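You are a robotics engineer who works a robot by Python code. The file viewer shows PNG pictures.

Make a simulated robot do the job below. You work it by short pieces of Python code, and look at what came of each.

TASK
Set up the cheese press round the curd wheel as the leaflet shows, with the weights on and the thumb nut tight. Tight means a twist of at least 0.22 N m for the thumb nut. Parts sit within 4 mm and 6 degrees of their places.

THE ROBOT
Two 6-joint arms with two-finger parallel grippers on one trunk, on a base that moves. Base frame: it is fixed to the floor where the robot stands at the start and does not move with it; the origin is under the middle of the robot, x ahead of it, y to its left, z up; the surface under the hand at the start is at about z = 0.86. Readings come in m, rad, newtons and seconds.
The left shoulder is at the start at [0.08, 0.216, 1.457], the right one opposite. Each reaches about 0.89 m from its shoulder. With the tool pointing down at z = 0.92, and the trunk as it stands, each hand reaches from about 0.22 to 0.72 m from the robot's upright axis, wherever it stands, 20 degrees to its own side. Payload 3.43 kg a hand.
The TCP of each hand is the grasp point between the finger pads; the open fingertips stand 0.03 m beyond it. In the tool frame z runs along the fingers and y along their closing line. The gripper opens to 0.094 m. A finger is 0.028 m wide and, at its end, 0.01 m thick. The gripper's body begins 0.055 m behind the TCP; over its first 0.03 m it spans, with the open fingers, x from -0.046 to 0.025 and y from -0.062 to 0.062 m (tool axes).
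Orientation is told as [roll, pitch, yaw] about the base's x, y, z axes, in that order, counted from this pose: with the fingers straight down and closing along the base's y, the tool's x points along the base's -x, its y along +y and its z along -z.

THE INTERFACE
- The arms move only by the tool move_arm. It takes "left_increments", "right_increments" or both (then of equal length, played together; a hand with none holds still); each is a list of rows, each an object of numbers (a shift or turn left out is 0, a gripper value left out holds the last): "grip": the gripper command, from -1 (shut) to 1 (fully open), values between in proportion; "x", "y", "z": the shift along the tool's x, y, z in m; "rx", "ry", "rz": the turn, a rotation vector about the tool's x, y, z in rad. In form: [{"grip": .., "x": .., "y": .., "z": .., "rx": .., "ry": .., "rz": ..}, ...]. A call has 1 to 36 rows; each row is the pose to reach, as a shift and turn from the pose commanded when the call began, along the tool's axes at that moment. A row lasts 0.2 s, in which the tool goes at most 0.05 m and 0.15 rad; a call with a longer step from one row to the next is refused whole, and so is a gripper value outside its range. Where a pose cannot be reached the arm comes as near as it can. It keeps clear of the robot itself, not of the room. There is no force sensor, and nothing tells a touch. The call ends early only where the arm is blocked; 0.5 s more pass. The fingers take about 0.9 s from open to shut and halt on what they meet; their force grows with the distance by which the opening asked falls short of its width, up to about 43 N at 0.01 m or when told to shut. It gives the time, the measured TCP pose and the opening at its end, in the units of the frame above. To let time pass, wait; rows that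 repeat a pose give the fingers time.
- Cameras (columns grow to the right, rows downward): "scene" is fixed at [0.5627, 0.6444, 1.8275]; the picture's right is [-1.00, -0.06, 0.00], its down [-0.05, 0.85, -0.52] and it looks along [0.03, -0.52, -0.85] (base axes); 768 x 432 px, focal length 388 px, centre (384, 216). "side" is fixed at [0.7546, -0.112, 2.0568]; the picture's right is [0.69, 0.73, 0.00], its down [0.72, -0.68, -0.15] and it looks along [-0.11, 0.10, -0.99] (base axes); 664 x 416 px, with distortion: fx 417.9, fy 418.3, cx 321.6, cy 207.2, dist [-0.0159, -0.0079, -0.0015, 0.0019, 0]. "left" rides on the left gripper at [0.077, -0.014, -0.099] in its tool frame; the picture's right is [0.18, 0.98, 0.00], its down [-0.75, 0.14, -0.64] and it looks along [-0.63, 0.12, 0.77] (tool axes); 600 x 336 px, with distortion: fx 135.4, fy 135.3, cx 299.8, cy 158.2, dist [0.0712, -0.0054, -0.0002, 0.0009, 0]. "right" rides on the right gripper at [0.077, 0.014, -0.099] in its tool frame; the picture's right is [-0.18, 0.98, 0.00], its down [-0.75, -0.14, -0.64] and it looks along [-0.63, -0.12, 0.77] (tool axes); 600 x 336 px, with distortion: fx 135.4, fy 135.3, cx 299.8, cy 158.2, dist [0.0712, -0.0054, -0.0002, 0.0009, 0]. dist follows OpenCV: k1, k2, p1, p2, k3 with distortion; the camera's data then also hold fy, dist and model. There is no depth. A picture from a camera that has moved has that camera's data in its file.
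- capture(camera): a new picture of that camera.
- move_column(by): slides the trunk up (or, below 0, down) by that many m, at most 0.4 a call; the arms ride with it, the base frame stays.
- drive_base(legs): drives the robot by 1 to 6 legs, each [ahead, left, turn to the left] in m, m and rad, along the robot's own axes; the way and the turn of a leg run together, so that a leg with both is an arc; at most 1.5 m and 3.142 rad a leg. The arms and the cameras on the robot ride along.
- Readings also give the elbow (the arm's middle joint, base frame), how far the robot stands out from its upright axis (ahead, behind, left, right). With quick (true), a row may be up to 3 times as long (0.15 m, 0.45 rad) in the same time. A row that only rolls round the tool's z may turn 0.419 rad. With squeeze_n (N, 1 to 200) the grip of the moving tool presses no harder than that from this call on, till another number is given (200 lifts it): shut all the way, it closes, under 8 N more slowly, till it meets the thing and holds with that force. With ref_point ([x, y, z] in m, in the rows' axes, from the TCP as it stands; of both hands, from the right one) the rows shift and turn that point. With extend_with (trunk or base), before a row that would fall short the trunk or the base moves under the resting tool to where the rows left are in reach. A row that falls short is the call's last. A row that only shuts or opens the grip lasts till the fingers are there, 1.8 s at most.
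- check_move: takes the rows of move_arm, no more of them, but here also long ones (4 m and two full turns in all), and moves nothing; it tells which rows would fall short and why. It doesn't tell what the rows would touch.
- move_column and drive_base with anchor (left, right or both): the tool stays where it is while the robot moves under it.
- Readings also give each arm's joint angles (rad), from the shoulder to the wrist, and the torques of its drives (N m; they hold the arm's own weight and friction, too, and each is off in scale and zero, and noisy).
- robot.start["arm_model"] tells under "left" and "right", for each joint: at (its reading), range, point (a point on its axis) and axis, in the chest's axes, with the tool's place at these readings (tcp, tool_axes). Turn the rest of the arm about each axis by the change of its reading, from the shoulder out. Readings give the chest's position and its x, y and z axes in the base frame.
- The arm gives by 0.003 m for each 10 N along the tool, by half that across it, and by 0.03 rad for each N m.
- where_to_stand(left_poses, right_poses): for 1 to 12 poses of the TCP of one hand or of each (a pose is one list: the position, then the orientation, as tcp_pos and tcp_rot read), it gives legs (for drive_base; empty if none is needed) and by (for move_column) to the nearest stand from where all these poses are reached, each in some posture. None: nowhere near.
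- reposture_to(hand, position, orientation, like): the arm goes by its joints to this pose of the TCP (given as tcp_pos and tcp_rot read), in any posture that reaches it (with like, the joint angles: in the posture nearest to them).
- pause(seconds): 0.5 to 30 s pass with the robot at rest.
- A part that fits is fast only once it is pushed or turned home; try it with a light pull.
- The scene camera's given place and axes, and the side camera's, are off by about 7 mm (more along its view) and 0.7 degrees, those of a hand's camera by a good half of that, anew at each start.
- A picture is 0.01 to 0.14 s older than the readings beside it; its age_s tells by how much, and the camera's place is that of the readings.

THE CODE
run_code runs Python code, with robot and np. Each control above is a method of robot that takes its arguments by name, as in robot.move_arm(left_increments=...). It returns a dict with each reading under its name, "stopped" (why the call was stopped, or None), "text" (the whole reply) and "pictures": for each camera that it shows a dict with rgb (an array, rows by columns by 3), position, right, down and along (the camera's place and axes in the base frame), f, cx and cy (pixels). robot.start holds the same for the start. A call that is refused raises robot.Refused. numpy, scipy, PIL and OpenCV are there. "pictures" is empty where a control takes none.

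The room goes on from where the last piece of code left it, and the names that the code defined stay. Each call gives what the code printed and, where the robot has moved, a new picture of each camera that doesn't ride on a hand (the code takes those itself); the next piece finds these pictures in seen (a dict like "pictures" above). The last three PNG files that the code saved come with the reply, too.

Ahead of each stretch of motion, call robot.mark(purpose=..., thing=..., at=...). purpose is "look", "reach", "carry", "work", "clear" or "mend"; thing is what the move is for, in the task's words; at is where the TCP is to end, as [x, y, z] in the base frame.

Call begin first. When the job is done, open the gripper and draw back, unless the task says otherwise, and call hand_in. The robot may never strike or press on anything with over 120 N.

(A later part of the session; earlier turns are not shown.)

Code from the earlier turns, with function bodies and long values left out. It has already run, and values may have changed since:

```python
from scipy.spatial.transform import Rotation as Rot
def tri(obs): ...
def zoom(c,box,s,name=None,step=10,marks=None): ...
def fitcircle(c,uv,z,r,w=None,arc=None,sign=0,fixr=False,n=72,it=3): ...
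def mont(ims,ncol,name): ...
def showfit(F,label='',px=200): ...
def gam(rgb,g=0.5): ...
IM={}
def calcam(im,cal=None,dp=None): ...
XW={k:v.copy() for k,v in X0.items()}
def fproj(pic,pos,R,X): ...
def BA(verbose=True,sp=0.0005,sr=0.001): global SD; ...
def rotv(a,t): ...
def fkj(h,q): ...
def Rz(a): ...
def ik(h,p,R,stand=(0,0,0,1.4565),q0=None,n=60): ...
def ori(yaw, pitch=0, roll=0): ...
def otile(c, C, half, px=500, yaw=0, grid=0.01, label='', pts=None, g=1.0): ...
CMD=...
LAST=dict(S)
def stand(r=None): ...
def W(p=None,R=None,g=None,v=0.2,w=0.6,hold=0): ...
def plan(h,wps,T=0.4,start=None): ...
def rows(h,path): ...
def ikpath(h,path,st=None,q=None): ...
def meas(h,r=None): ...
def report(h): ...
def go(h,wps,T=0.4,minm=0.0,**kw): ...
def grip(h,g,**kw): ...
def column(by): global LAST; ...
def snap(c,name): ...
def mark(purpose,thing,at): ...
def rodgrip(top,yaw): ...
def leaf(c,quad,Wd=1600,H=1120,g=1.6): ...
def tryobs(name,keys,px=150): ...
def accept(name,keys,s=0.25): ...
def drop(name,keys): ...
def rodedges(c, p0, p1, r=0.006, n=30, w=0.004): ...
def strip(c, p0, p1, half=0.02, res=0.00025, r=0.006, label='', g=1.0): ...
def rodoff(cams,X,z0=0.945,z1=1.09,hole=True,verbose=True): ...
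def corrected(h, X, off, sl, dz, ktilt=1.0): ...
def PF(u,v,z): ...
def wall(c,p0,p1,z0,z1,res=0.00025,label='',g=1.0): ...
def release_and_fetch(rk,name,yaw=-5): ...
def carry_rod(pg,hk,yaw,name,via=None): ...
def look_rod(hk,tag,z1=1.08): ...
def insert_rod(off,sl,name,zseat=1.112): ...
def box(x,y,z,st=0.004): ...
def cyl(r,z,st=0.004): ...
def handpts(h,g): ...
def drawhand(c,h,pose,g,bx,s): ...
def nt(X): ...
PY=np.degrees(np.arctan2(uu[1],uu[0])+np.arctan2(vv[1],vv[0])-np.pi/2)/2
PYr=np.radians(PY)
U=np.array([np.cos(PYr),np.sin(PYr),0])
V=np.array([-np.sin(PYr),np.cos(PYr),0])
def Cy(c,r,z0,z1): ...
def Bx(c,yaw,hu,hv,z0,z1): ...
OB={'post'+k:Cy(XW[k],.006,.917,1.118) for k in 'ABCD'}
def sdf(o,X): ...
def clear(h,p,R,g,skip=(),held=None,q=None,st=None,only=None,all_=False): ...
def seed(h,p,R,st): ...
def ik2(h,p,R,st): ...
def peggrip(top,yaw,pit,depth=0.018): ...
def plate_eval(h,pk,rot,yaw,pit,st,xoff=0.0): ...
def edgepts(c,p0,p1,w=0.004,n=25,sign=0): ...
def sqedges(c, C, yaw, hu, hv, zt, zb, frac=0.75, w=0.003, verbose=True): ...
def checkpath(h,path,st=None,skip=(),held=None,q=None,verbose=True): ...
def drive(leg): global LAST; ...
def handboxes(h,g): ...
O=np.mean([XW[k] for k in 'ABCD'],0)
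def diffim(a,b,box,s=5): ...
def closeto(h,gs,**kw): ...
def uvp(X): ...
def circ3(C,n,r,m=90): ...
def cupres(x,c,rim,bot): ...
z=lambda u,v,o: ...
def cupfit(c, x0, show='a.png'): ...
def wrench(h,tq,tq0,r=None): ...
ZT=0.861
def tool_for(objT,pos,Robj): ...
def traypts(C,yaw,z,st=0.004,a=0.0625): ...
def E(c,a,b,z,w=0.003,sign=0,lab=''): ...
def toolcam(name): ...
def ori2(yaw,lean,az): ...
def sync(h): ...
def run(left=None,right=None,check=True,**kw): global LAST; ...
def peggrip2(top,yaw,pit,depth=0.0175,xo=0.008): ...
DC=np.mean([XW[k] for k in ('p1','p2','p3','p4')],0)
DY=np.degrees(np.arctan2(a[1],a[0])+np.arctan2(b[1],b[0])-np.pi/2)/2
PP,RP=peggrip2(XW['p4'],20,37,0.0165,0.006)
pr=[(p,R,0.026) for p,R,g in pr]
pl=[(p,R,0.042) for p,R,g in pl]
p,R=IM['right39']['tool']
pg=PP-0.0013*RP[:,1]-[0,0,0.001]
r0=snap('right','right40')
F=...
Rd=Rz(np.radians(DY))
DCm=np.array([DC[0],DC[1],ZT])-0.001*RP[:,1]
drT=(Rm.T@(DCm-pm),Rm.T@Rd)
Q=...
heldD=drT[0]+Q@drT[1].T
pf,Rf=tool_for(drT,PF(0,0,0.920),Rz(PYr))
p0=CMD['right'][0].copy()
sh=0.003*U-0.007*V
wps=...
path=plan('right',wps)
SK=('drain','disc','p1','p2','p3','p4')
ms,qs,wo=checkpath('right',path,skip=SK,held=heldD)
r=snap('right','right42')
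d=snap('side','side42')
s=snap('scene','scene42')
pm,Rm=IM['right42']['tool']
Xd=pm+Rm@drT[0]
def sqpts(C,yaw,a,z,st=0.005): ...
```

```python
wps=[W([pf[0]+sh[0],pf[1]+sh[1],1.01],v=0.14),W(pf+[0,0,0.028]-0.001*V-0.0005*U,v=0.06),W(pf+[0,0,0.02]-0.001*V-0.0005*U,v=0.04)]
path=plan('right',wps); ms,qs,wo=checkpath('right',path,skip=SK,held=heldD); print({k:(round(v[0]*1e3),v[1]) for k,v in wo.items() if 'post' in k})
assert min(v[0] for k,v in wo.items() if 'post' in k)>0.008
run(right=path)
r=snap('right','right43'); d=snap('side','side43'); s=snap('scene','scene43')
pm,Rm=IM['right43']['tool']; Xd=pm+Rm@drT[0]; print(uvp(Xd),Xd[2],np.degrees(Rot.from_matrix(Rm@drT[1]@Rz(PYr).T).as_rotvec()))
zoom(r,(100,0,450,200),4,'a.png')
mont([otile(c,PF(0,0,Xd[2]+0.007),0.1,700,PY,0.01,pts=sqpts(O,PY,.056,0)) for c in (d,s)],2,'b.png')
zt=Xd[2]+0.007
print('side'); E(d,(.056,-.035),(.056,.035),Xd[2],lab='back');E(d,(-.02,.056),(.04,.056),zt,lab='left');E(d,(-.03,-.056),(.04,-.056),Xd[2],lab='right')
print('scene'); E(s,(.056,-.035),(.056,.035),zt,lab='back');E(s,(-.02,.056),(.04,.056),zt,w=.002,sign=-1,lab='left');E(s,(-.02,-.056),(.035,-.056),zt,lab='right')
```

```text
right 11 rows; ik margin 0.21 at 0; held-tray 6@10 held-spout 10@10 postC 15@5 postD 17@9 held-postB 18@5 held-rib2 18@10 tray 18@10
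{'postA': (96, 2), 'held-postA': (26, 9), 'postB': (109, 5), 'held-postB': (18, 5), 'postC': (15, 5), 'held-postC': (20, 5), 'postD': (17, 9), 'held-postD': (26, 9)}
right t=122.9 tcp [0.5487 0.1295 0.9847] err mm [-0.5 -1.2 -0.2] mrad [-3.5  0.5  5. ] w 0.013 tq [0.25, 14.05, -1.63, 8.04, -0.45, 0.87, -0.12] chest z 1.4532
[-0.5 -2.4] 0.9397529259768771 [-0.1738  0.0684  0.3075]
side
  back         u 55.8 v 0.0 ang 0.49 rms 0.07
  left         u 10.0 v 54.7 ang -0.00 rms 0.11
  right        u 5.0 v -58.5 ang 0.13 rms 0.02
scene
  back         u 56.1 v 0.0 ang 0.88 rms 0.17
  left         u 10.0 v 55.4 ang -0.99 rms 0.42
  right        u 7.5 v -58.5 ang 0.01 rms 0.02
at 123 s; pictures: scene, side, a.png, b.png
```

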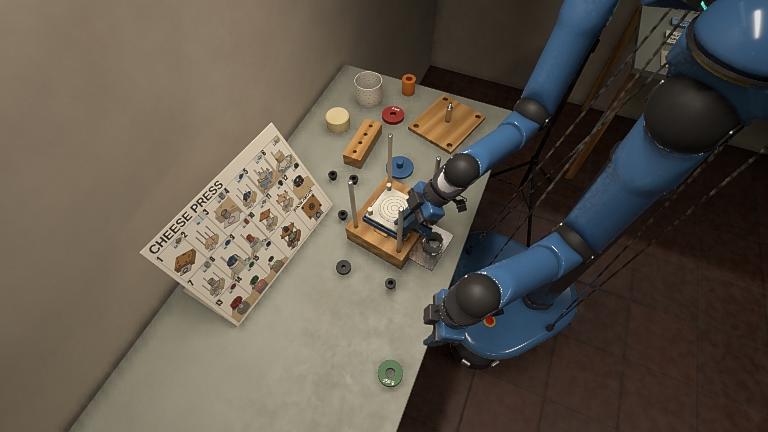

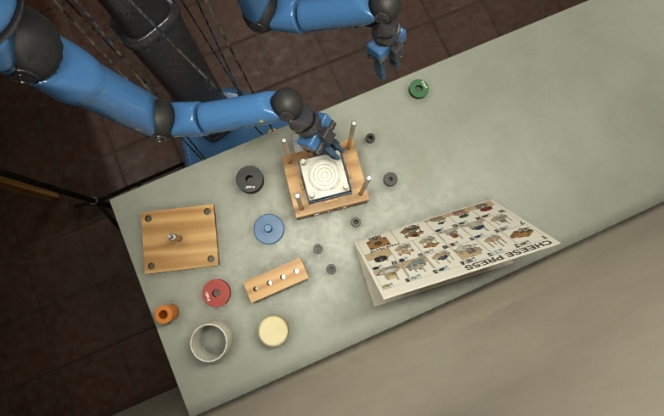

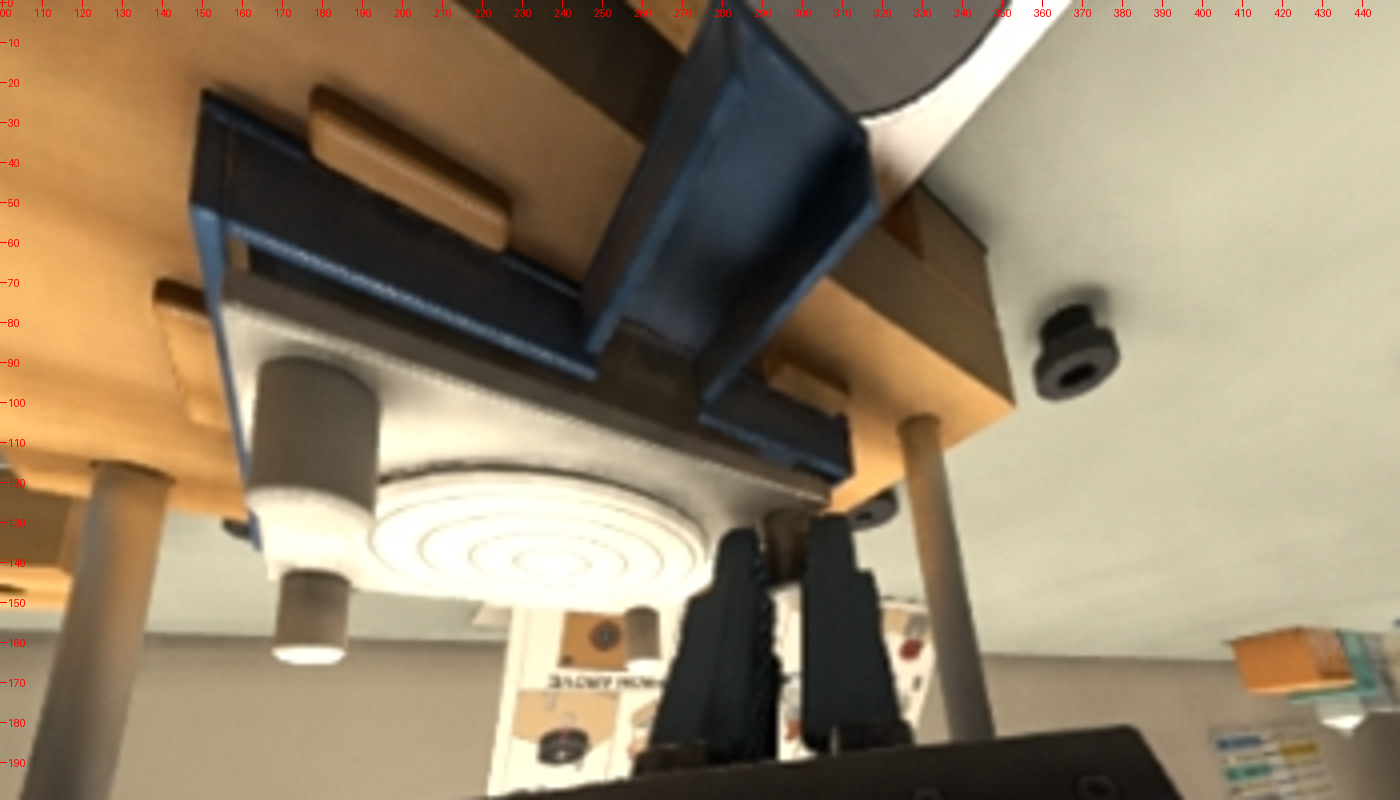

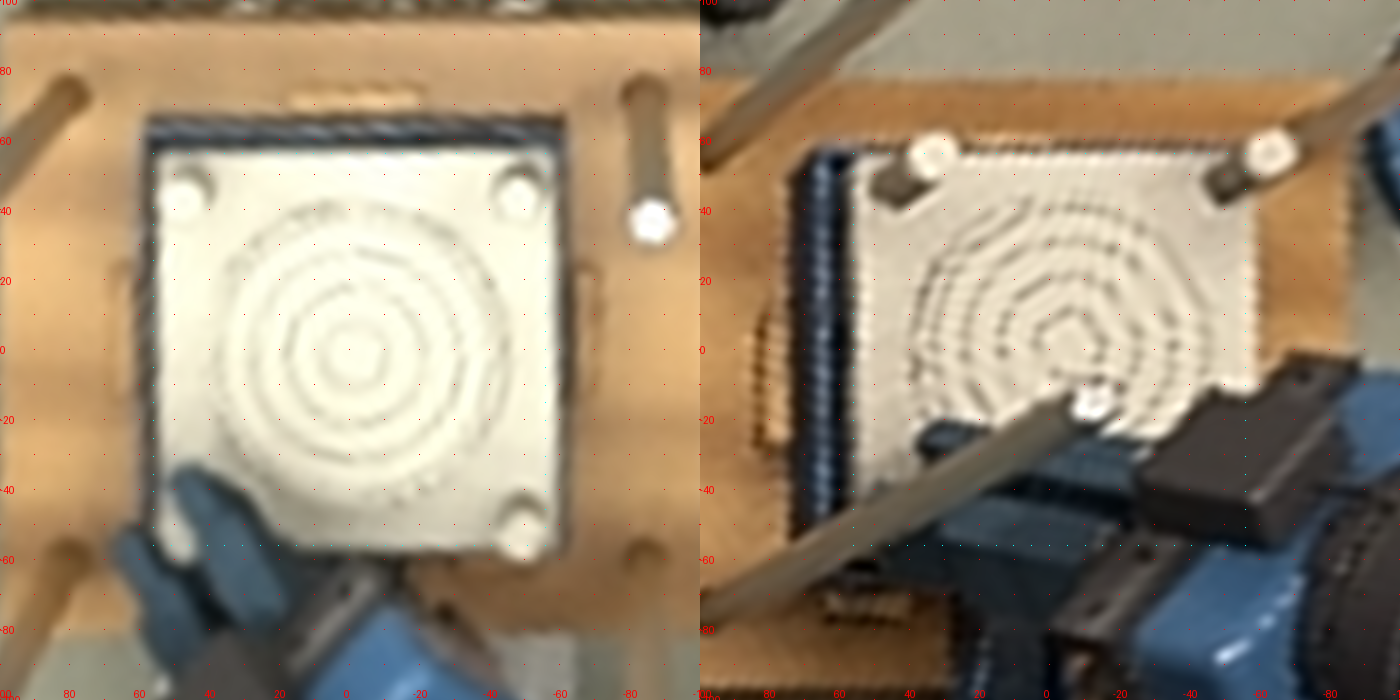

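```python
def adjust(h,Xo,dxy,dyaw=0,dz=0):
    p,R,g=CMD[h]; Rt=Rz(np.radians(dyaw)); Xo=np.array(Xo); return Xo+Rt@(p-Xo)+dxy+[0,0,dz],Rt@R
tq0=LAST['right_joint torques']
p,R=adjust('right',Xd,0.0004*U+0.002*V,-0.3)
go('right',[W(p-[0,0,0.003],R,v=0.015),W(p-[0,0,0.0178],v=0.025)])
print(wrench('right',LAST['right_joint torques'],tq0))
r0=snap('right','right44')
pm,Rm=IM['right44']['tool']; Xd=pm+Rm@drT[0]; print(uvp(Xd),Xd[2]); assert Xd[2]<0.9245
mark('clear','drain plate',CMD['right'][0]+[0,0,0.2])
closeto('right',[0.0125,0.017,0.022])
r=snap('right','right45'); d=snap('side','side45'); s=snap('scene','scene45')
mont([zoom(r0,(130,20,350,200),4),zoom(r,(130,20,350,200),4)],2,'a.png')
mont([otile(c,PF(0,0,0.927),0.1,700,PY,0.01,pts=sqpts(O,PY,.056,0)) for c in (d,s)],2,'b.png')
```

```text
right t=124.5 tcp [0.5493 0.1311 0.9702] err mm [-1.6 -1.2  3.1] mrad [ 2.9 -4.5  0.1] w 0.0131 tq [-0.95, 9.74, -2.06, 5.0, 0.02, 0.3, -0.05] chest z 1.4529
(array([ 3.4024, -0.5959,  7.9754]), array([-0.0945,  0.7583,  0.2052]))
[-0.9 -0.7] 0.9251858813263356
Traceback (most recent call last):
  File "code73", line 9, in <module>
    pm,Rm=IM['right44']['tool']; Xd=pm+Rm@drT[0]; print(uvp(Xd),Xd[2]); assert Xd[2]<0.9245
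                                                                               ^^^^^^^^^^^^
AssertionError
at 125 s; pictures: scene, side
```

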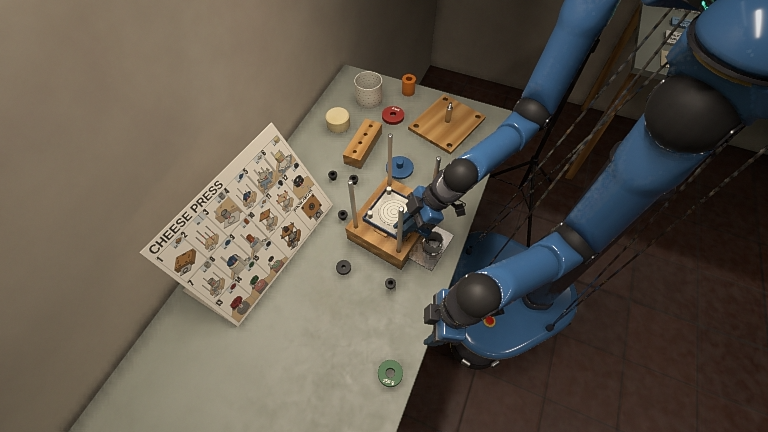

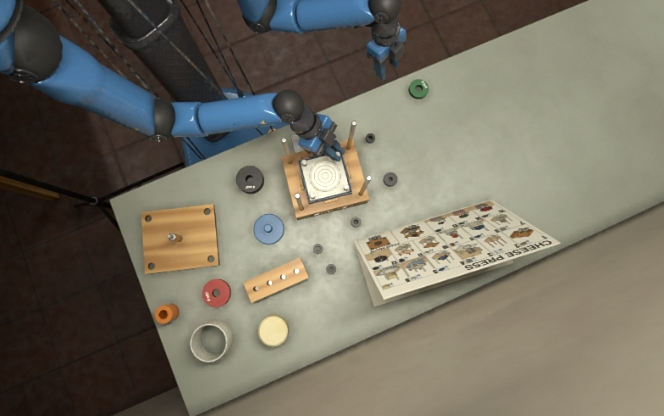

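```python
d=snap('side','side44'); s=snap('scene','scene44')
zoom(gam(r0['rgb'],.7),(130,30,350,190),7,'a.png')
mont([otile(c,PF(0,0,0.932),0.1,700,PY,0.01,pts=sqpts(O,PY,.056,0)) for c in (d,s)],2,'b.png')
```

```text
at 125 s; pictures: a.png, b.png
```

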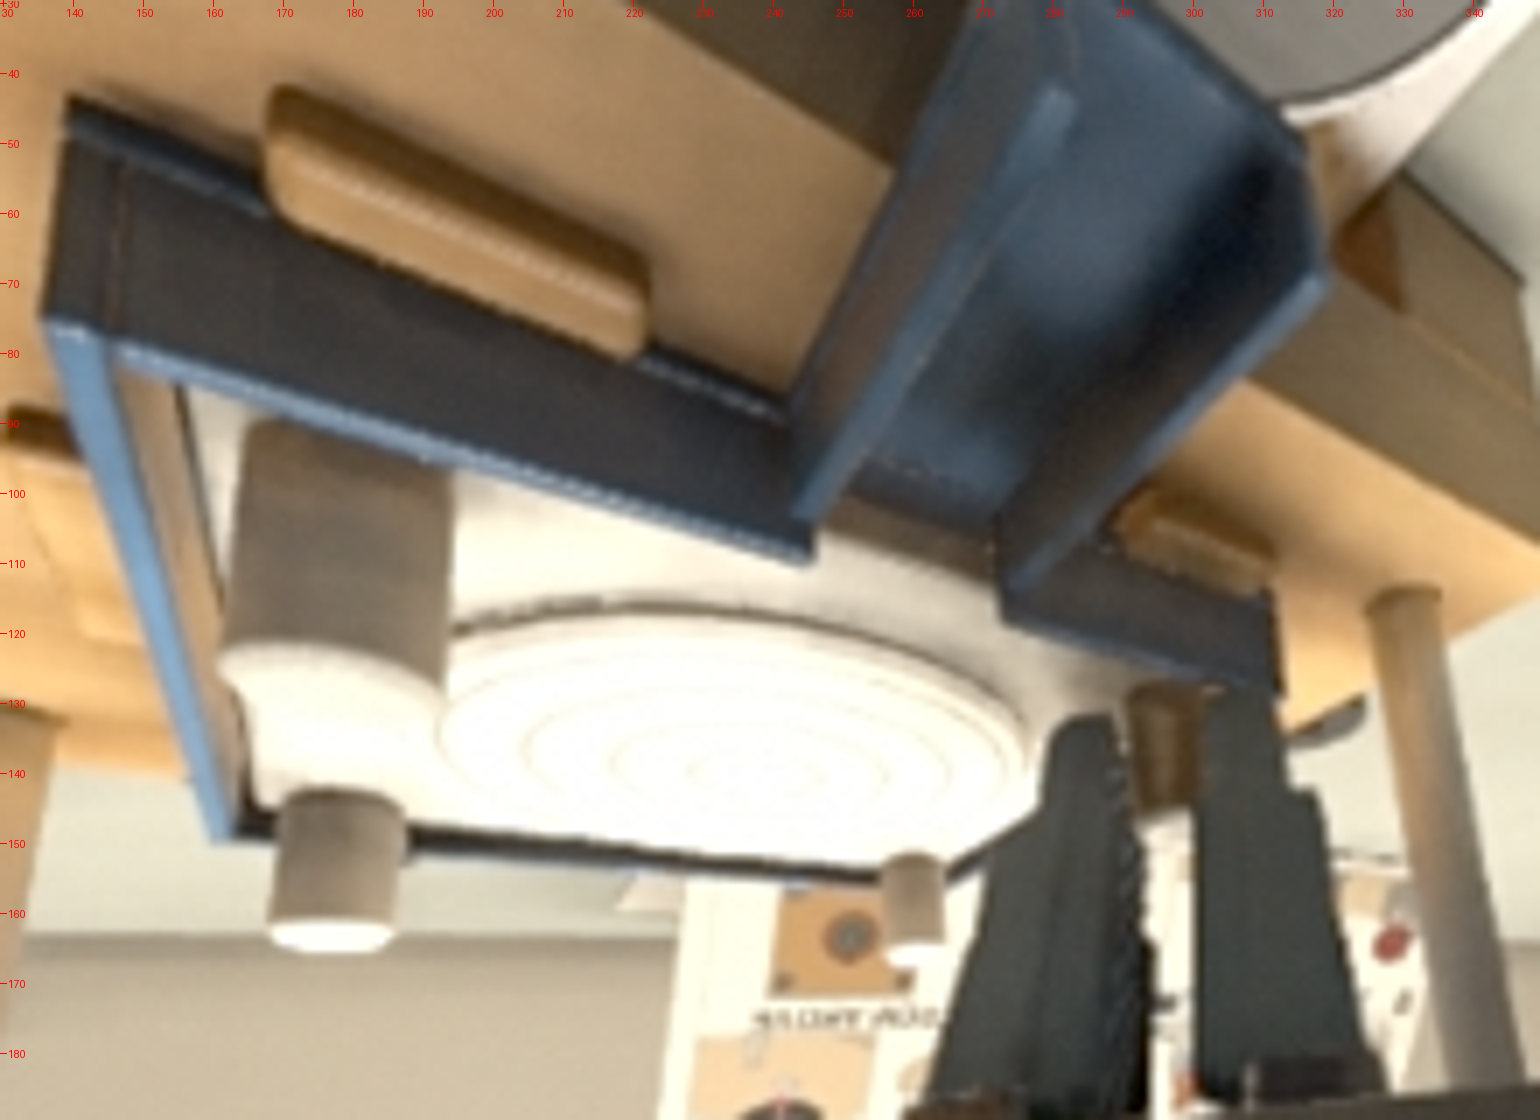

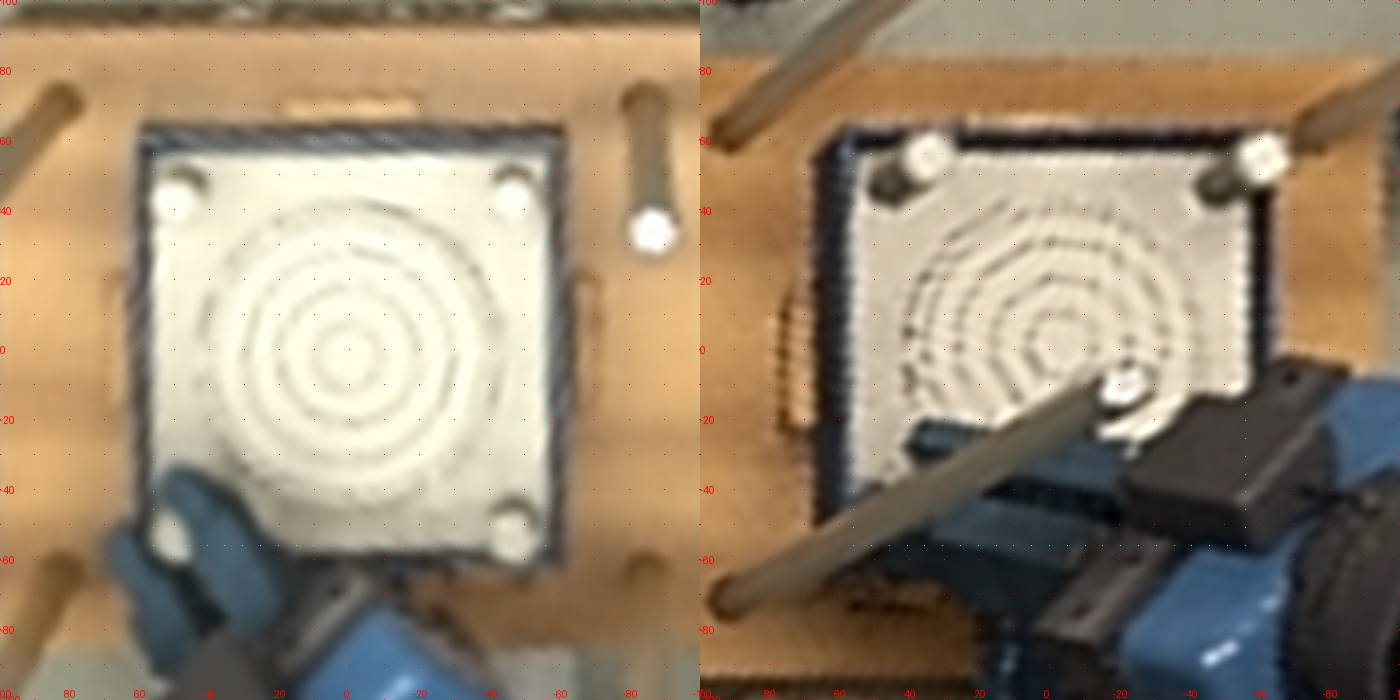

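```python
go('right',[W(CMD['right'][0]+[0,0,0.003],v=0.02)])
mark('clear','drain plate',CMD['right'][0]+[0,0,0.2])
closeto('right',[0.0125,0.017,0.023])
r=snap('right','right45'); d=snap('side','side45'); s=snap('scene','scene45')
zoom(gam(r['rgb'],.7),(130,30,350,190),5,'a.png')
mont([otile(c,PF(0,0,0.927),0.1,600,PY,0.01,pts=sqpts(O,PY,.056,0)) for c in (d,s)],2,'b.png')
OB['drain']=Bx(O,PY,.056,.056,.92,.928); OB['disc']=Cy(O,.042,.92,.932)
for k,(a,b) in dict(p3=(-1,-1),p4=(-1,1),p2=(1,-1),p1=(1,1)).items(): OB[k]=Cy(PF(a*.047,b*.047,0),.0065,.92,.95)
def cylgrip(c,zt,yaw,pit,zo=0.018):
    # axis of the cylinder passes through the pad point (0,0,zo), which stands at height zt
    R=ori(yaw,pit); return np.array([c[0],c[1],zt])-zo*R[:,2],R
pcu,Rcu=cylgrip(XW['curd'],0.892,-8,20); print(pcu,ik2('right',pcu,Rcu,stand()))
p0=CMD['right'][0].copy()
wps=[W(p0+[0,0,0.03],v=0.08),W(p0+[0,0,0.06]+sh,v=0.12),W([*(p0+sh)[:2],1.175],v=0.2),W([0.66,-0.11,1.17],ori(5,33),v=0.22),W(pcu+[-0.02,0.01,0.12],ori(-8,22),v=0.22),W(pcu+[0,0,0.07],Rcu,v=0.15),W(pcu+[0,0,0.04],v=0.07)]
path=plan('right',wps); path=[(p,R,0.023 if i<9 else 0.094) for i,(p,R,g) in enumerate(path)]
ms,qs,wo=checkpath('right',path); print({k:(round(v[0]*1e3),v[1]) for k,v in wo.items() if 'post' in k}); print([round(p[2],3) for p,R,g in path])
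```

```text
right t=125.3 tcp [0.5494 0.1316 0.9703] err mm [-1.5 -0.7  0.2] mrad [ 0.7 -2.3  0.8] w 0.013 tq [0.59, 11.99, -1.81, 7.29, -0.46, 0.38, -0.16] chest z 1.4527
right t=126.9 tcp [0.5498 0.1312 0.9697] err mm [-1.1 -1.2 -0.4] mrad [ 2.  -2.9  0.8] w 0.0229 tq [-0.27, 11.39, -2.03, 6.51, -0.1, 0.37, -0.05] chest z 1.4528
[ 0.7824 -0.3169  0.9089] (array([ 0.172 ,  0.5917,  0.    ,  0.8698,  0.0118, -1.1128, -0.0341]), np.float64(0.5697990626389313))
right 25 rows; ik margin 0.13 at 12; p4 4@0 postD 8@0 tray 8@0 disc 11@0 curd 13@24 drain 14@0 postC 18@4
{'postA': (79, 10), 'postB': (28, 10), 'postC': (18, 4), 'postD': (8, 0)}
[np.float64(0.974), np.float64(0.986), np.float64(1.004), np.float64(1.029), np.float64(1.062), np.float64(1.101), np.float64(1.139), np.float64(1.167), np.float64(1.174), np.float64(1.173), np.float64(1.172), np.float64(1.172), np.float64(1.171), np.float64(1.163), np.float64(1.143), np.float64(1.12), np.float64(1.097), np.float64(1.073), np.float64(1.05), np.float64(1.026), np.float64(1.001), np.float64(0.979), np.float64(0.963), np.float64(0.953), np.float64(0.949)]
at 127 s; pictures: scene, side, a.png, b.png
```

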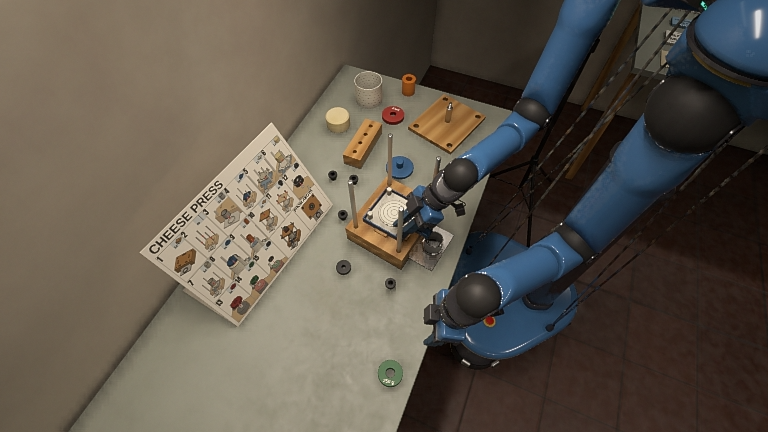

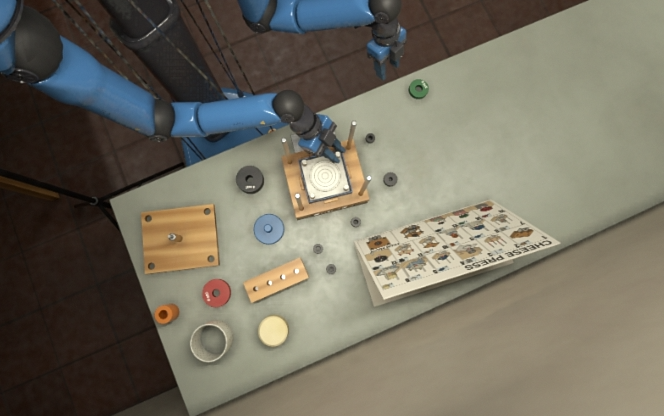

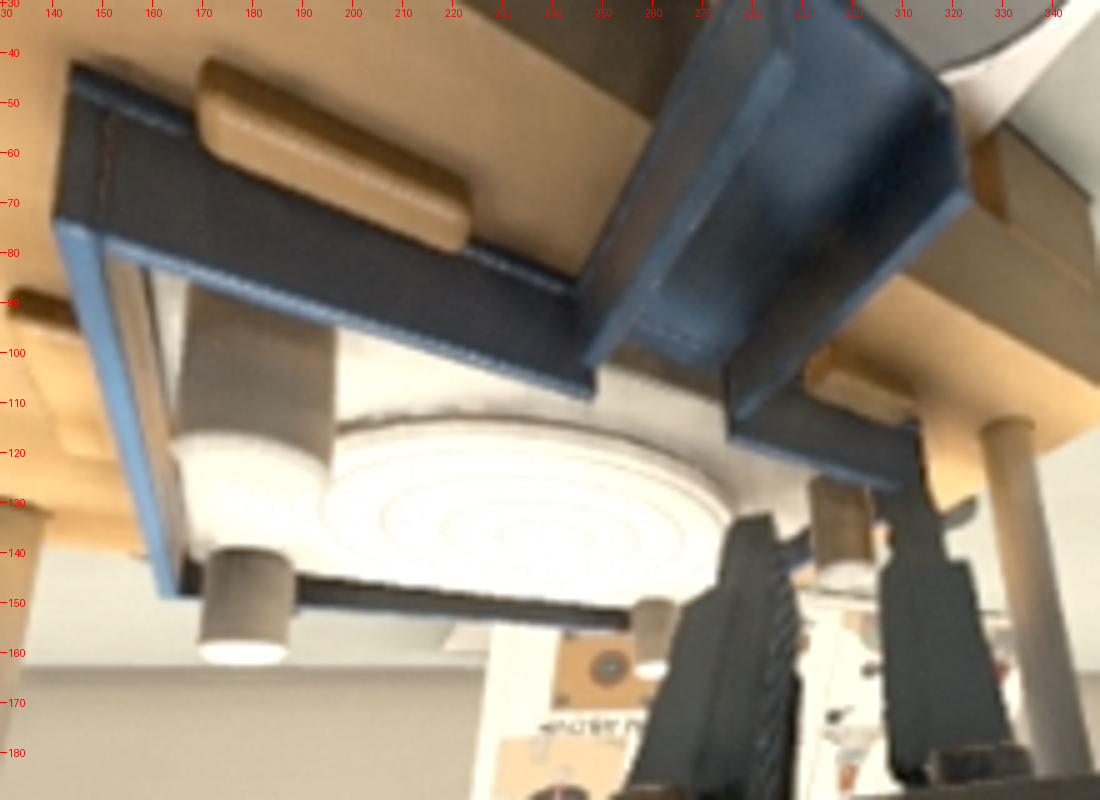

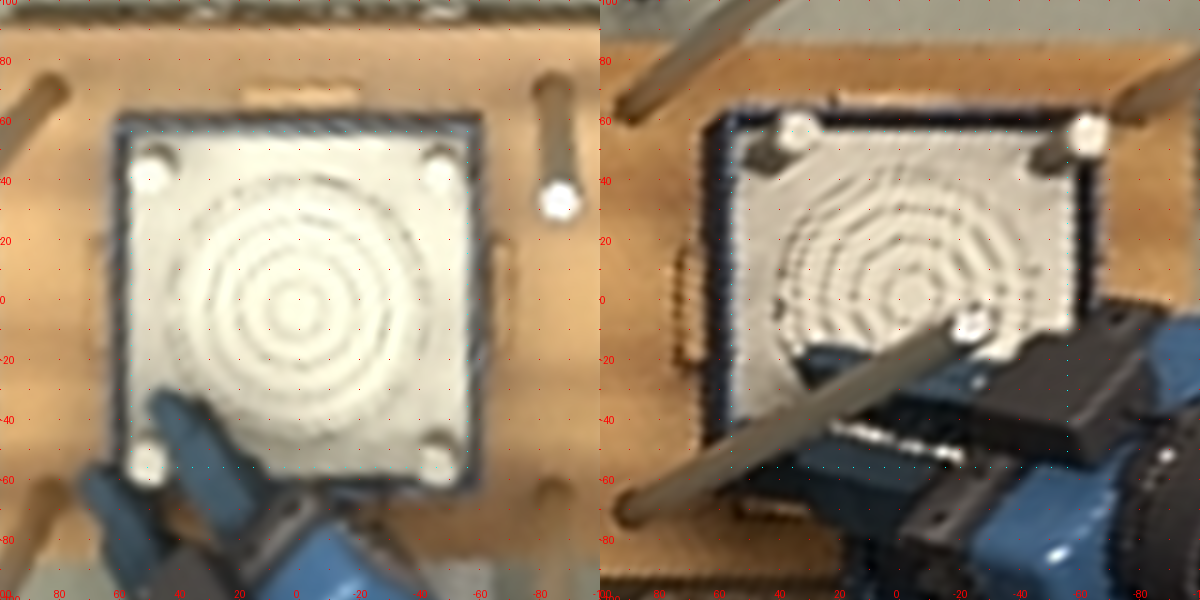

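```python
mark('reach','curd wheel',pcu)
run(right=path)
r=snap('right','right46'); d=snap('side','side46'); s=snap('scene','scene46')
F=fitcircle(r,XW['curd'],XW['curd'][2],0.04,w=0.003); print(F['C'],XW['curd'],F['r'])
p,R=IM['right46']['tool']; print('curd in tool',R.T@(F['C']-p),'planned',Rcu.T@(XW['curd']-pcu-[0,0,0.04]))
zoom(r,(0,0,600,250),2,'a.png')
mont([otile(c,PF(0,0,0.9335),0.1,600,PY,0.01,pts=circ3(PF(0,0,0),[0,0,1],.042,60)) for c in (d,s)],2,'b.png')
for k,(a,b) in dict(q3=(-1,-1),q4=(-1,1),q2=(1,-1),q1=(1,1)).items():
    Fs=[fitcircle(c,PF(a*.047,b*.047,0),0.951,0.0065,w=0.003,sign=-1) for c in (d,s)]; X,e=tri([(F_['c'],F_['uv']) for F_ in Fs]); print(k,uvp(X),X[2],[uvp(F_['C']) for F_ in Fs])
print('side'); E(d,(.056,-.035),(.056,.035),.929,lab='back');E(d,(-.035,.056),(.035,.056),.929,lab='left');E(d,(-.035,-.056),(.035,-.056),.929,lab='right');E(d,(-.056,-.035),(-.056,.035),.929,lab='front')
```

```text
right t=132.4 tcp [ 0.7825 -0.316   0.9499] err mm [0.1 0.9 1. ] mrad [-0.8  3.1 -0.1] w 0.094 tq [0.25, 20.45, -1.74, 7.36, 0.04, 0.53, -0.11] chest z 1.4528
[ 0.7897 -0.3179  0.9043] [ 0.7885 -0.3178  0.9043] 0.040273279355321934
curd in tool [ 0.0087 -0.0003  0.0454] planned [ 0.0095 -0.      0.0441]
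q3 [-48.6 -46.9] 0.951447639783197 [array([-48.9, -47. ]), array([-48.4, -47. ])]
q4 [-46.2  49.1] 0.9530811759534981 [array([-48.3,  47.9]), array([-44.1,  49.5])]
q2 [ 45.9 -48.1] 0.9510364967072464 [array([ 46.3, -47.8]), array([ 45.6, -48.5])]
q1 [46.1 47.4] 0.9536978919724453 [array([46.1, 48.1]), array([46.7, 45.6])]
side
  back         u 55.0 v 0.0 ang -0.52 rms 0.38
  left         u 0.0 v 57.0 ang -0.52 rms 0.19
  right        u 0.0 v -56.2 ang -0.74 rms 0.14
  front        u -58.0 v 0.0 ang -0.18 rms 0.14
at 132 s; pictures: scene, side, a.png, b.png
```

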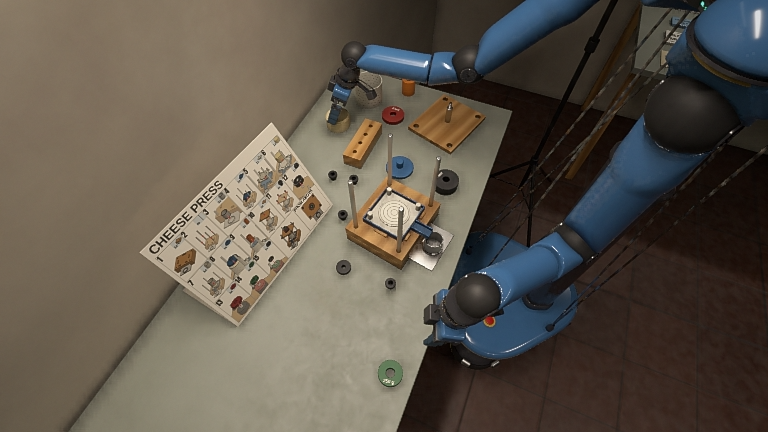

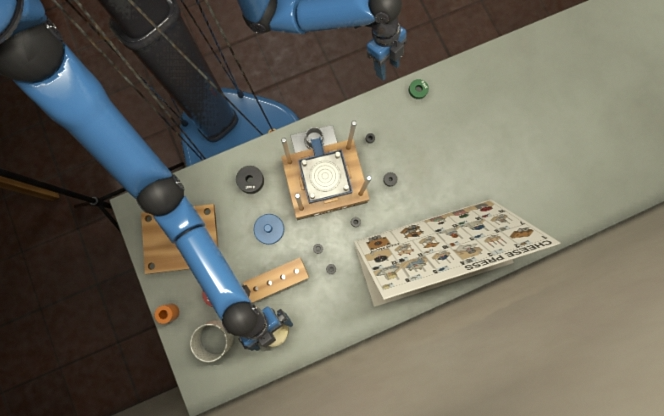

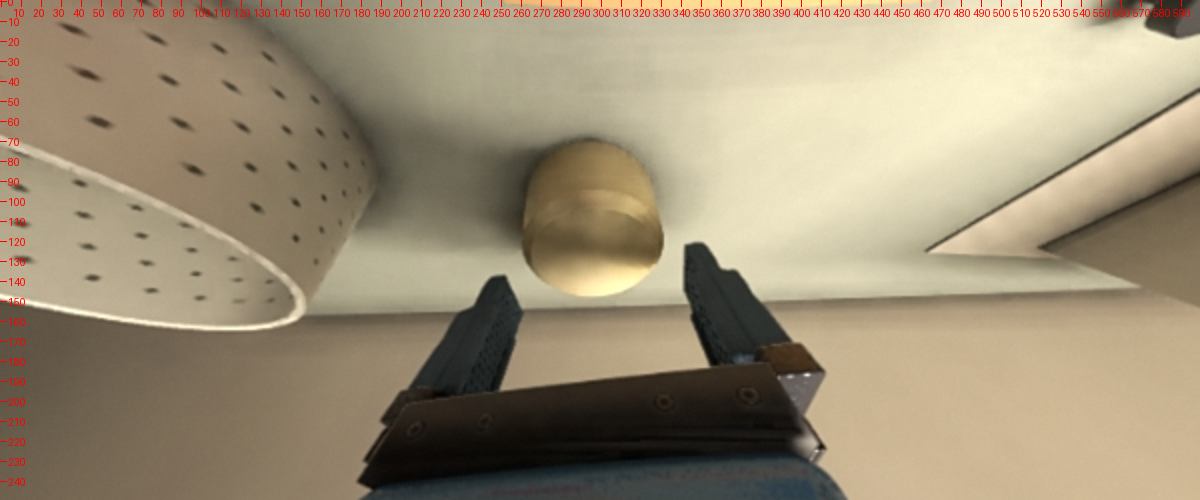

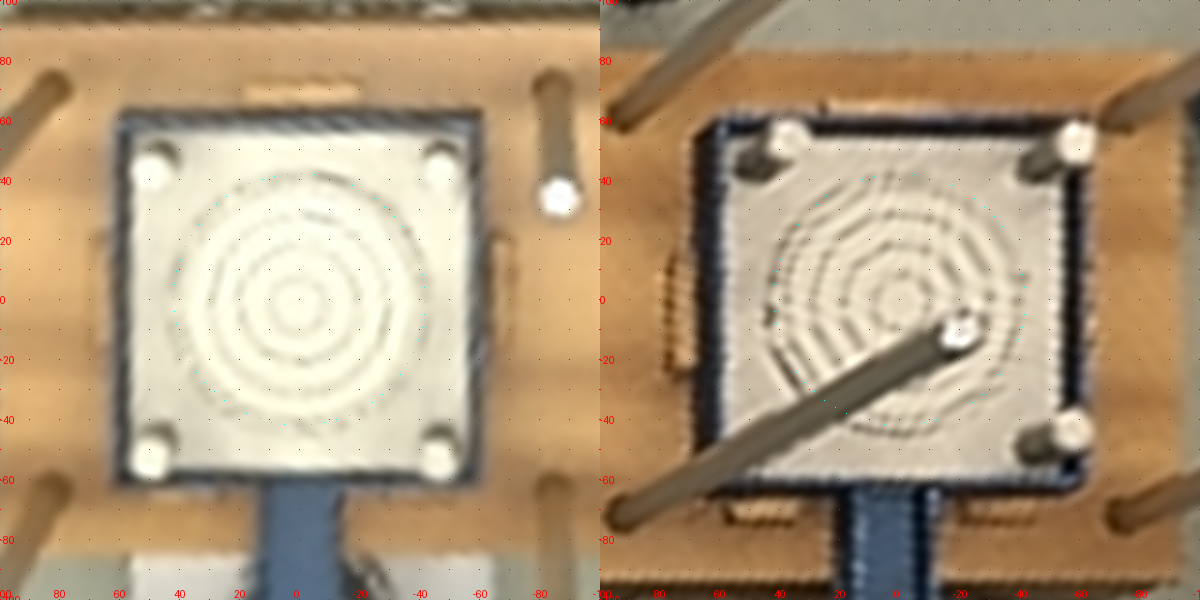

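```python
DCu,DCv=-0.0013,0.0002
go('right',[W(pcu+[0.0005,-0.0005,-0.0005],v=0.06)])
r0=snap('right','right47')
closeto('right',[0.087,0.083,0.080,0.077],squeeze_n=8)
r=snap('right','right48')
F=fitcircle(r,XW['curd'],XW['curd'][2],0.04,w=0.003); print(F['C'],F['r'])
Fb=fitcircle(r,XW['curd'],ZT,0.04,w=0.004,arc=(172-50,172+50),fixr=True); print('bottom',Fb['C'])
mont([zoom(r0,(200,60,400,200),4),zoom(r,(200,60,400,200),4)],2,'a.png'); mont([showfit(F,px=400),showfit(Fb,px=400)],2,'b.png')
```

```text
right t=134.1 tcp [ 0.7837 -0.3172  0.9091] err mm [0.8 0.2 0.7] mrad [-1.3  2.2  0. ] w 0.094 tq [-0.07, 20.03, -1.69, 6.78, 0.03, 0.46, 0.0] chest z 1.4528
right t=135.8 tcp [ 0.7837 -0.3168  0.9083] err mm [ 0.8  0.6 -0.1] mrad [-0.   4.1 -0.1] w 0.0795 tq [-0.07, 21.36, -1.84, 7.82, 0.07, 0.55, -0.04] chest z 1.4528
[ 0.7918 -0.319   0.9043] 0.04210224335319714
bottom [ 0.7899 -0.3171  0.861 ]
at 136 s; pictures: scene, side, a.png, b.png
```

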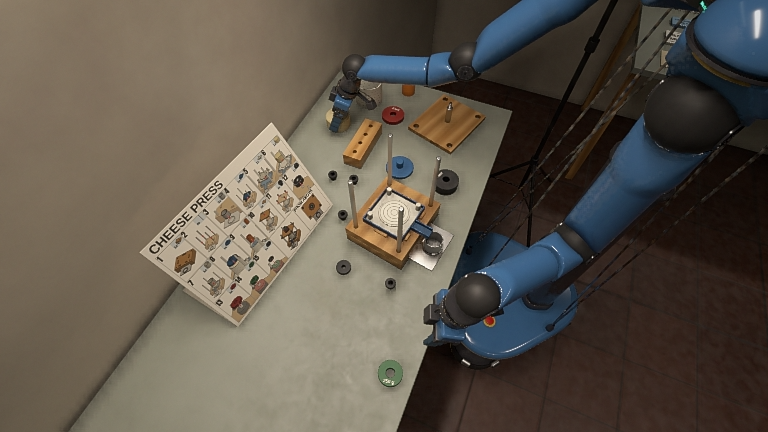

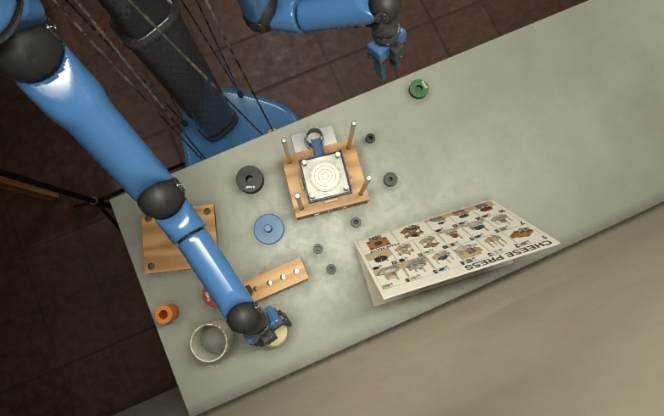

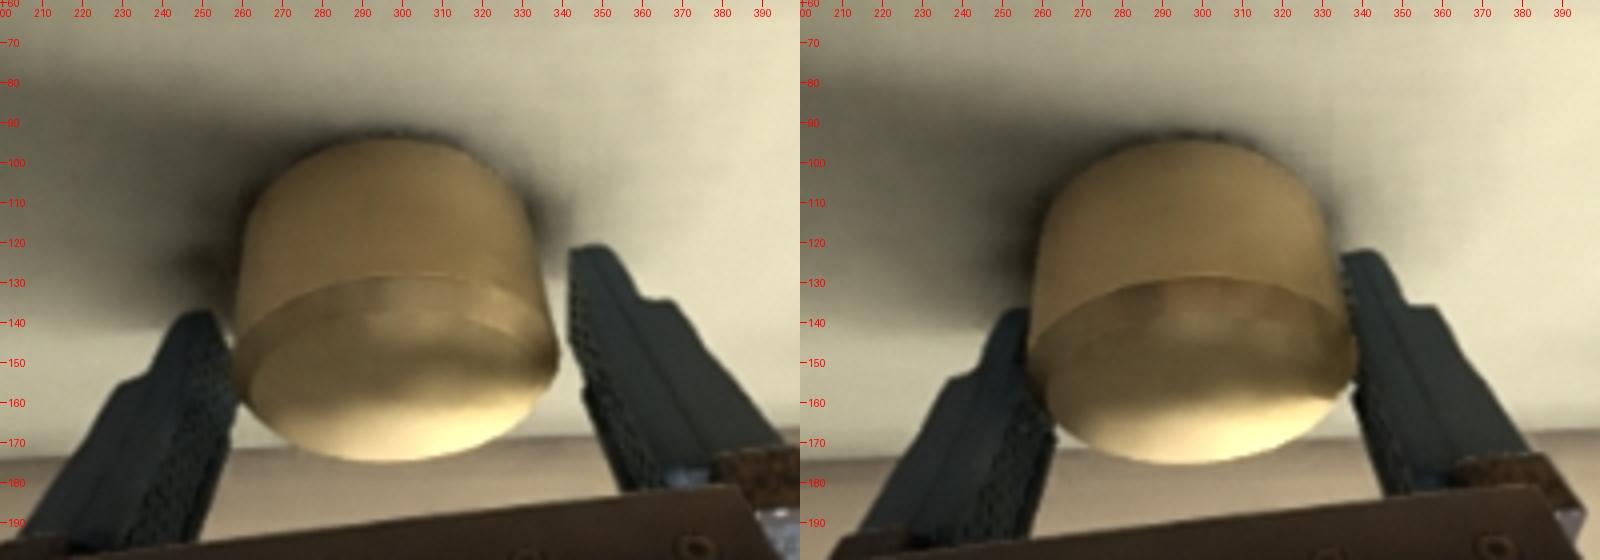

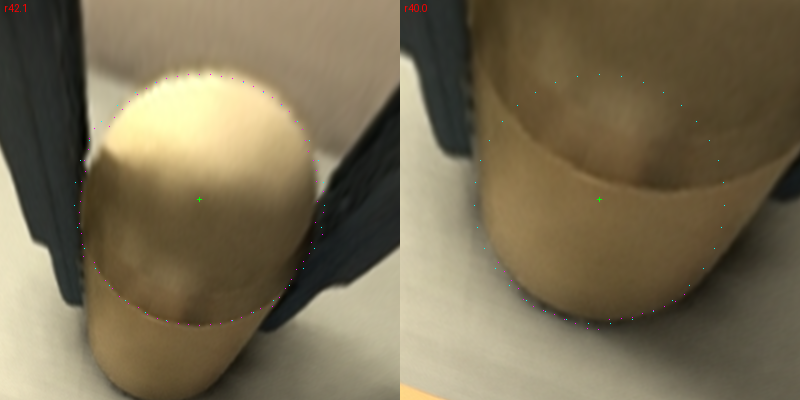

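```python
pm,Rm=IM['right48']['tool']; cuT=Rm.T@(np.array([0.7895,-0.3175,ZT])-pm)
heldC=(cyl(.04,(ZT,.906))+[0.7895,-0.3175,0]-pm)@Rm
def tool_at(objp,pos,R): return np.array(pos)-R@objp
p0=CMD['right'][0].copy()
Rf=Rz(np.radians(58+8))@Rm; pf=tool_at(cuT,PF(DCu,DCv,0.933),Rf); print(pf)
mark('carry','curd wheel',pf)
go('right',[W(p0+[0,0,0.03],v=0.06)])
r1=snap('right','right49')
dd=np.abs(r1['rgb'][125:178,265:330].astype(float)-r['rgb'][125:178,265:330]).mean(); print(dd)
mont([zoom(r,(240,80,360,190),5),zoom(r1,(240,80,360,190),5)],2,'a.png')
def overpath(objp,R0_,Rf,pos,hover,zpass=1.135,via=(0.66,-0.13),lean=36,zin=1.05,pre=()):
    yawf=np.degrees(np.arctan2(-Rf[0,1],Rf[1,1])); yaw0=np.degrees(np.arctan2(-R0_[0,1],R0_[1,1]))
    Rv=ori((yaw0+yawf)/2,lean-3); Rp=ori(yawf-12,lean)
    return list(pre)+[W(tool_at(objp,[via[0],via[1],zpass+0.005],Rv),Rv,v=0.2),W(tool_at(objp,[pos[0],pos[1],zpass+0.008],Rp),Rp,v=0.18),W(tool_at(objp,[pos[0],pos[1],zin],Rf),Rf,v=0.13,w=0.45),W(tool_at(objp,[pos[0],pos[1],pos[2]+hover+0.02],Rf),v=0.13),W(tool_at(objp,[pos[0],pos[1],pos[2]+hover],Rf),v=0.05)]
wps=overpath(cuT,Rm,Rf,PF(DCu,DCv,0.933),0.008,zpass=1.14,zin=1.0,pre=[W(p0+[-0.02,0.02,0.12],v=0.16)])
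path=plan('right',wps); ms,qs,wo=checkpath('right',path,skip=('curd',),held=heldC); print({k:(round(v[0]*1e3),v[1]) for k,v in wo.items() if 'post' in k}); print(ms.round(2))
```

```text
[0.578  0.0668 0.9802]
right t=137.4 tcp [ 0.7845 -0.3168  0.9388] err mm [1.6 0.6 0.4] mrad [0.5 1.1 0.4] w 0.0795 tq [-0.38, 22.05, -1.73, 8.2, 0.01, 0.62, -0.02] chest z 1.453
5.911949685534591
right 27 rows; ik margin 0.04 at 11; held-tray 7@26 held-disc 9@26 held-drain 13@26 postC 17@26 held-p4 19@25 held-p3 19@25 held-postB 20@13
{'postA': (66, 23), 'held-postA': (64, 23), 'postB': (21, 22), 'held-postB': (20, 13), 'postC': (17, 26), 'held-postC': (56, 18), 'postD': (60, 18), 'held-postD': (62, 20)}
[0.75 0.67 0.56 0.47 0.39 0.32 0.25 0.19 0.13 0.07 0.04 0.04 0.04 0.05 0.07 0.08 0.1  0.13 0.15 0.17 0.19 0.22 0.27 0.33 0.37 0.39 0.4 ]
at 137 s; pictures: scene, side, a.png
```

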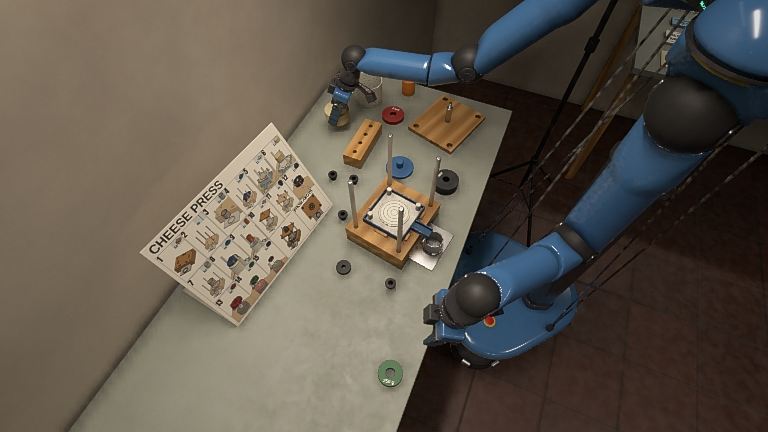

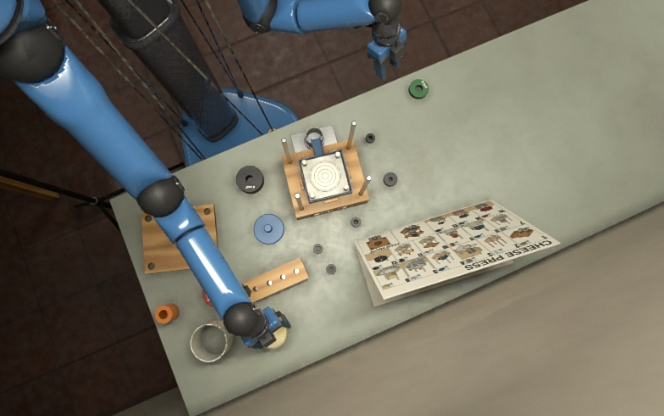

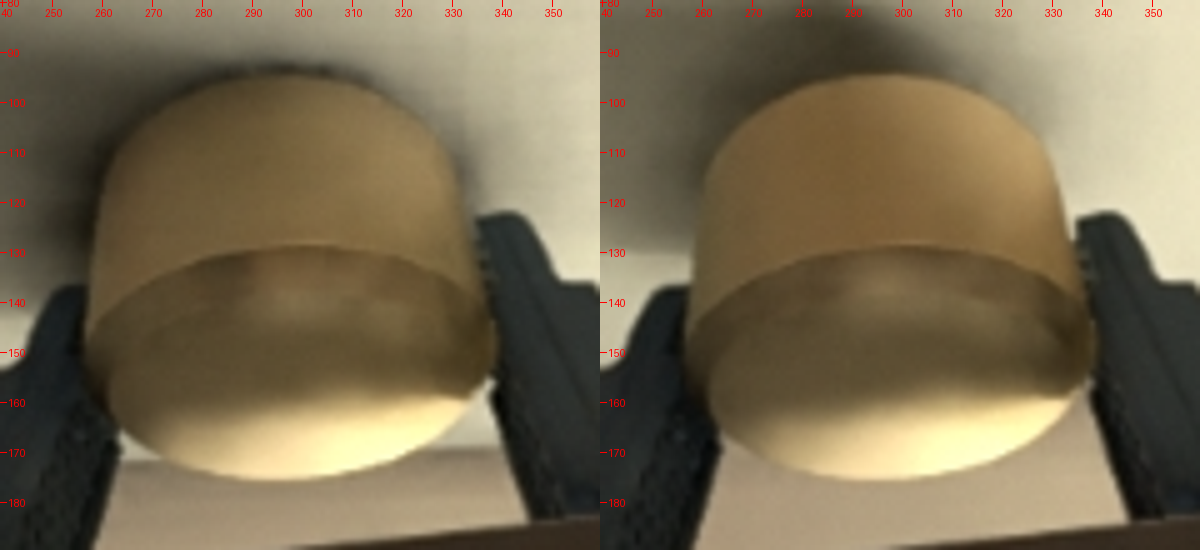

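```python
wps=overpath(cuT,Rm,Rf,PF(DCu,DCv,0.933),0.008,zpass=1.14,zin=1.0,lean=39,pre=[W(p0+[-0.02,0.02,0.12],v=0.16)])
path=plan('right',wps); ms,qs,wo=checkpath('right',path,skip=('curd',),held=heldC)
assert min(v[0] for k,v in wo.items() if 'post' in k)>0.012
run(right=path)
r=snap('right','right50'); d=snap('side','side50'); s=snap('scene','scene50')
pm,Rm2=IM['right50']['tool']; Xc=pm+Rm2@cuT; print(uvp(Xc),Xc[2])
zoom(r,(150,30,450,200),4,'a.png')
mont([otile(r,PF(0,0,Xc[2]),0.08,560,PY,0.01,pts=circ3(Xc,[0,0,1],.04,60)),otile(s,PF(0,0,Xc[2]+.045),0.08,560,PY,0.01,pts=circ3(Xc,[0,0,1],.04,60)),otile(d,PF(0,0,Xc[2]+.045),0.08,560,PY,0.01,pts=circ3(Xc,[0,0,1],.04,60))],3,'b.png')
az=58+180
Fb=fitcircle(r,Xc,Xc[2],0.04,w=0.003,arc=(az-55,az+55),fixr=True); print('curd bottom',uvp(Fb['C']))
Fs=fitcircle(s,Xc,Xc[2]+.045,0.04,w=0.003,arc=(0,130),fixr=True); print('scene top',uvp(Fs['C']))
```

```text
right 27 rows; ik margin 0.09 at 11; held-tray 7@26 held-disc 9@26 held-drain 13@26 postC 17@26 held-postB 18@13 held-p4 19@25 held-p3 19@25
right t=143.2 tcp [0.5775 0.066  0.9872] err mm [-0.5 -0.8 -1.1] mrad [-1.  -3.7  6.5] w 0.0795 tq [0.1, 14.92, -1.64, 8.24, 0.25, 0.53, 0.0] chest z 1.453
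[-1.4 -0.8] 0.9399744169452109
curd bottom [-1.  -0.8]
scene top [-2.1 -1.4]
at 143 s; pictures: scene, side, a.png, b.png
```

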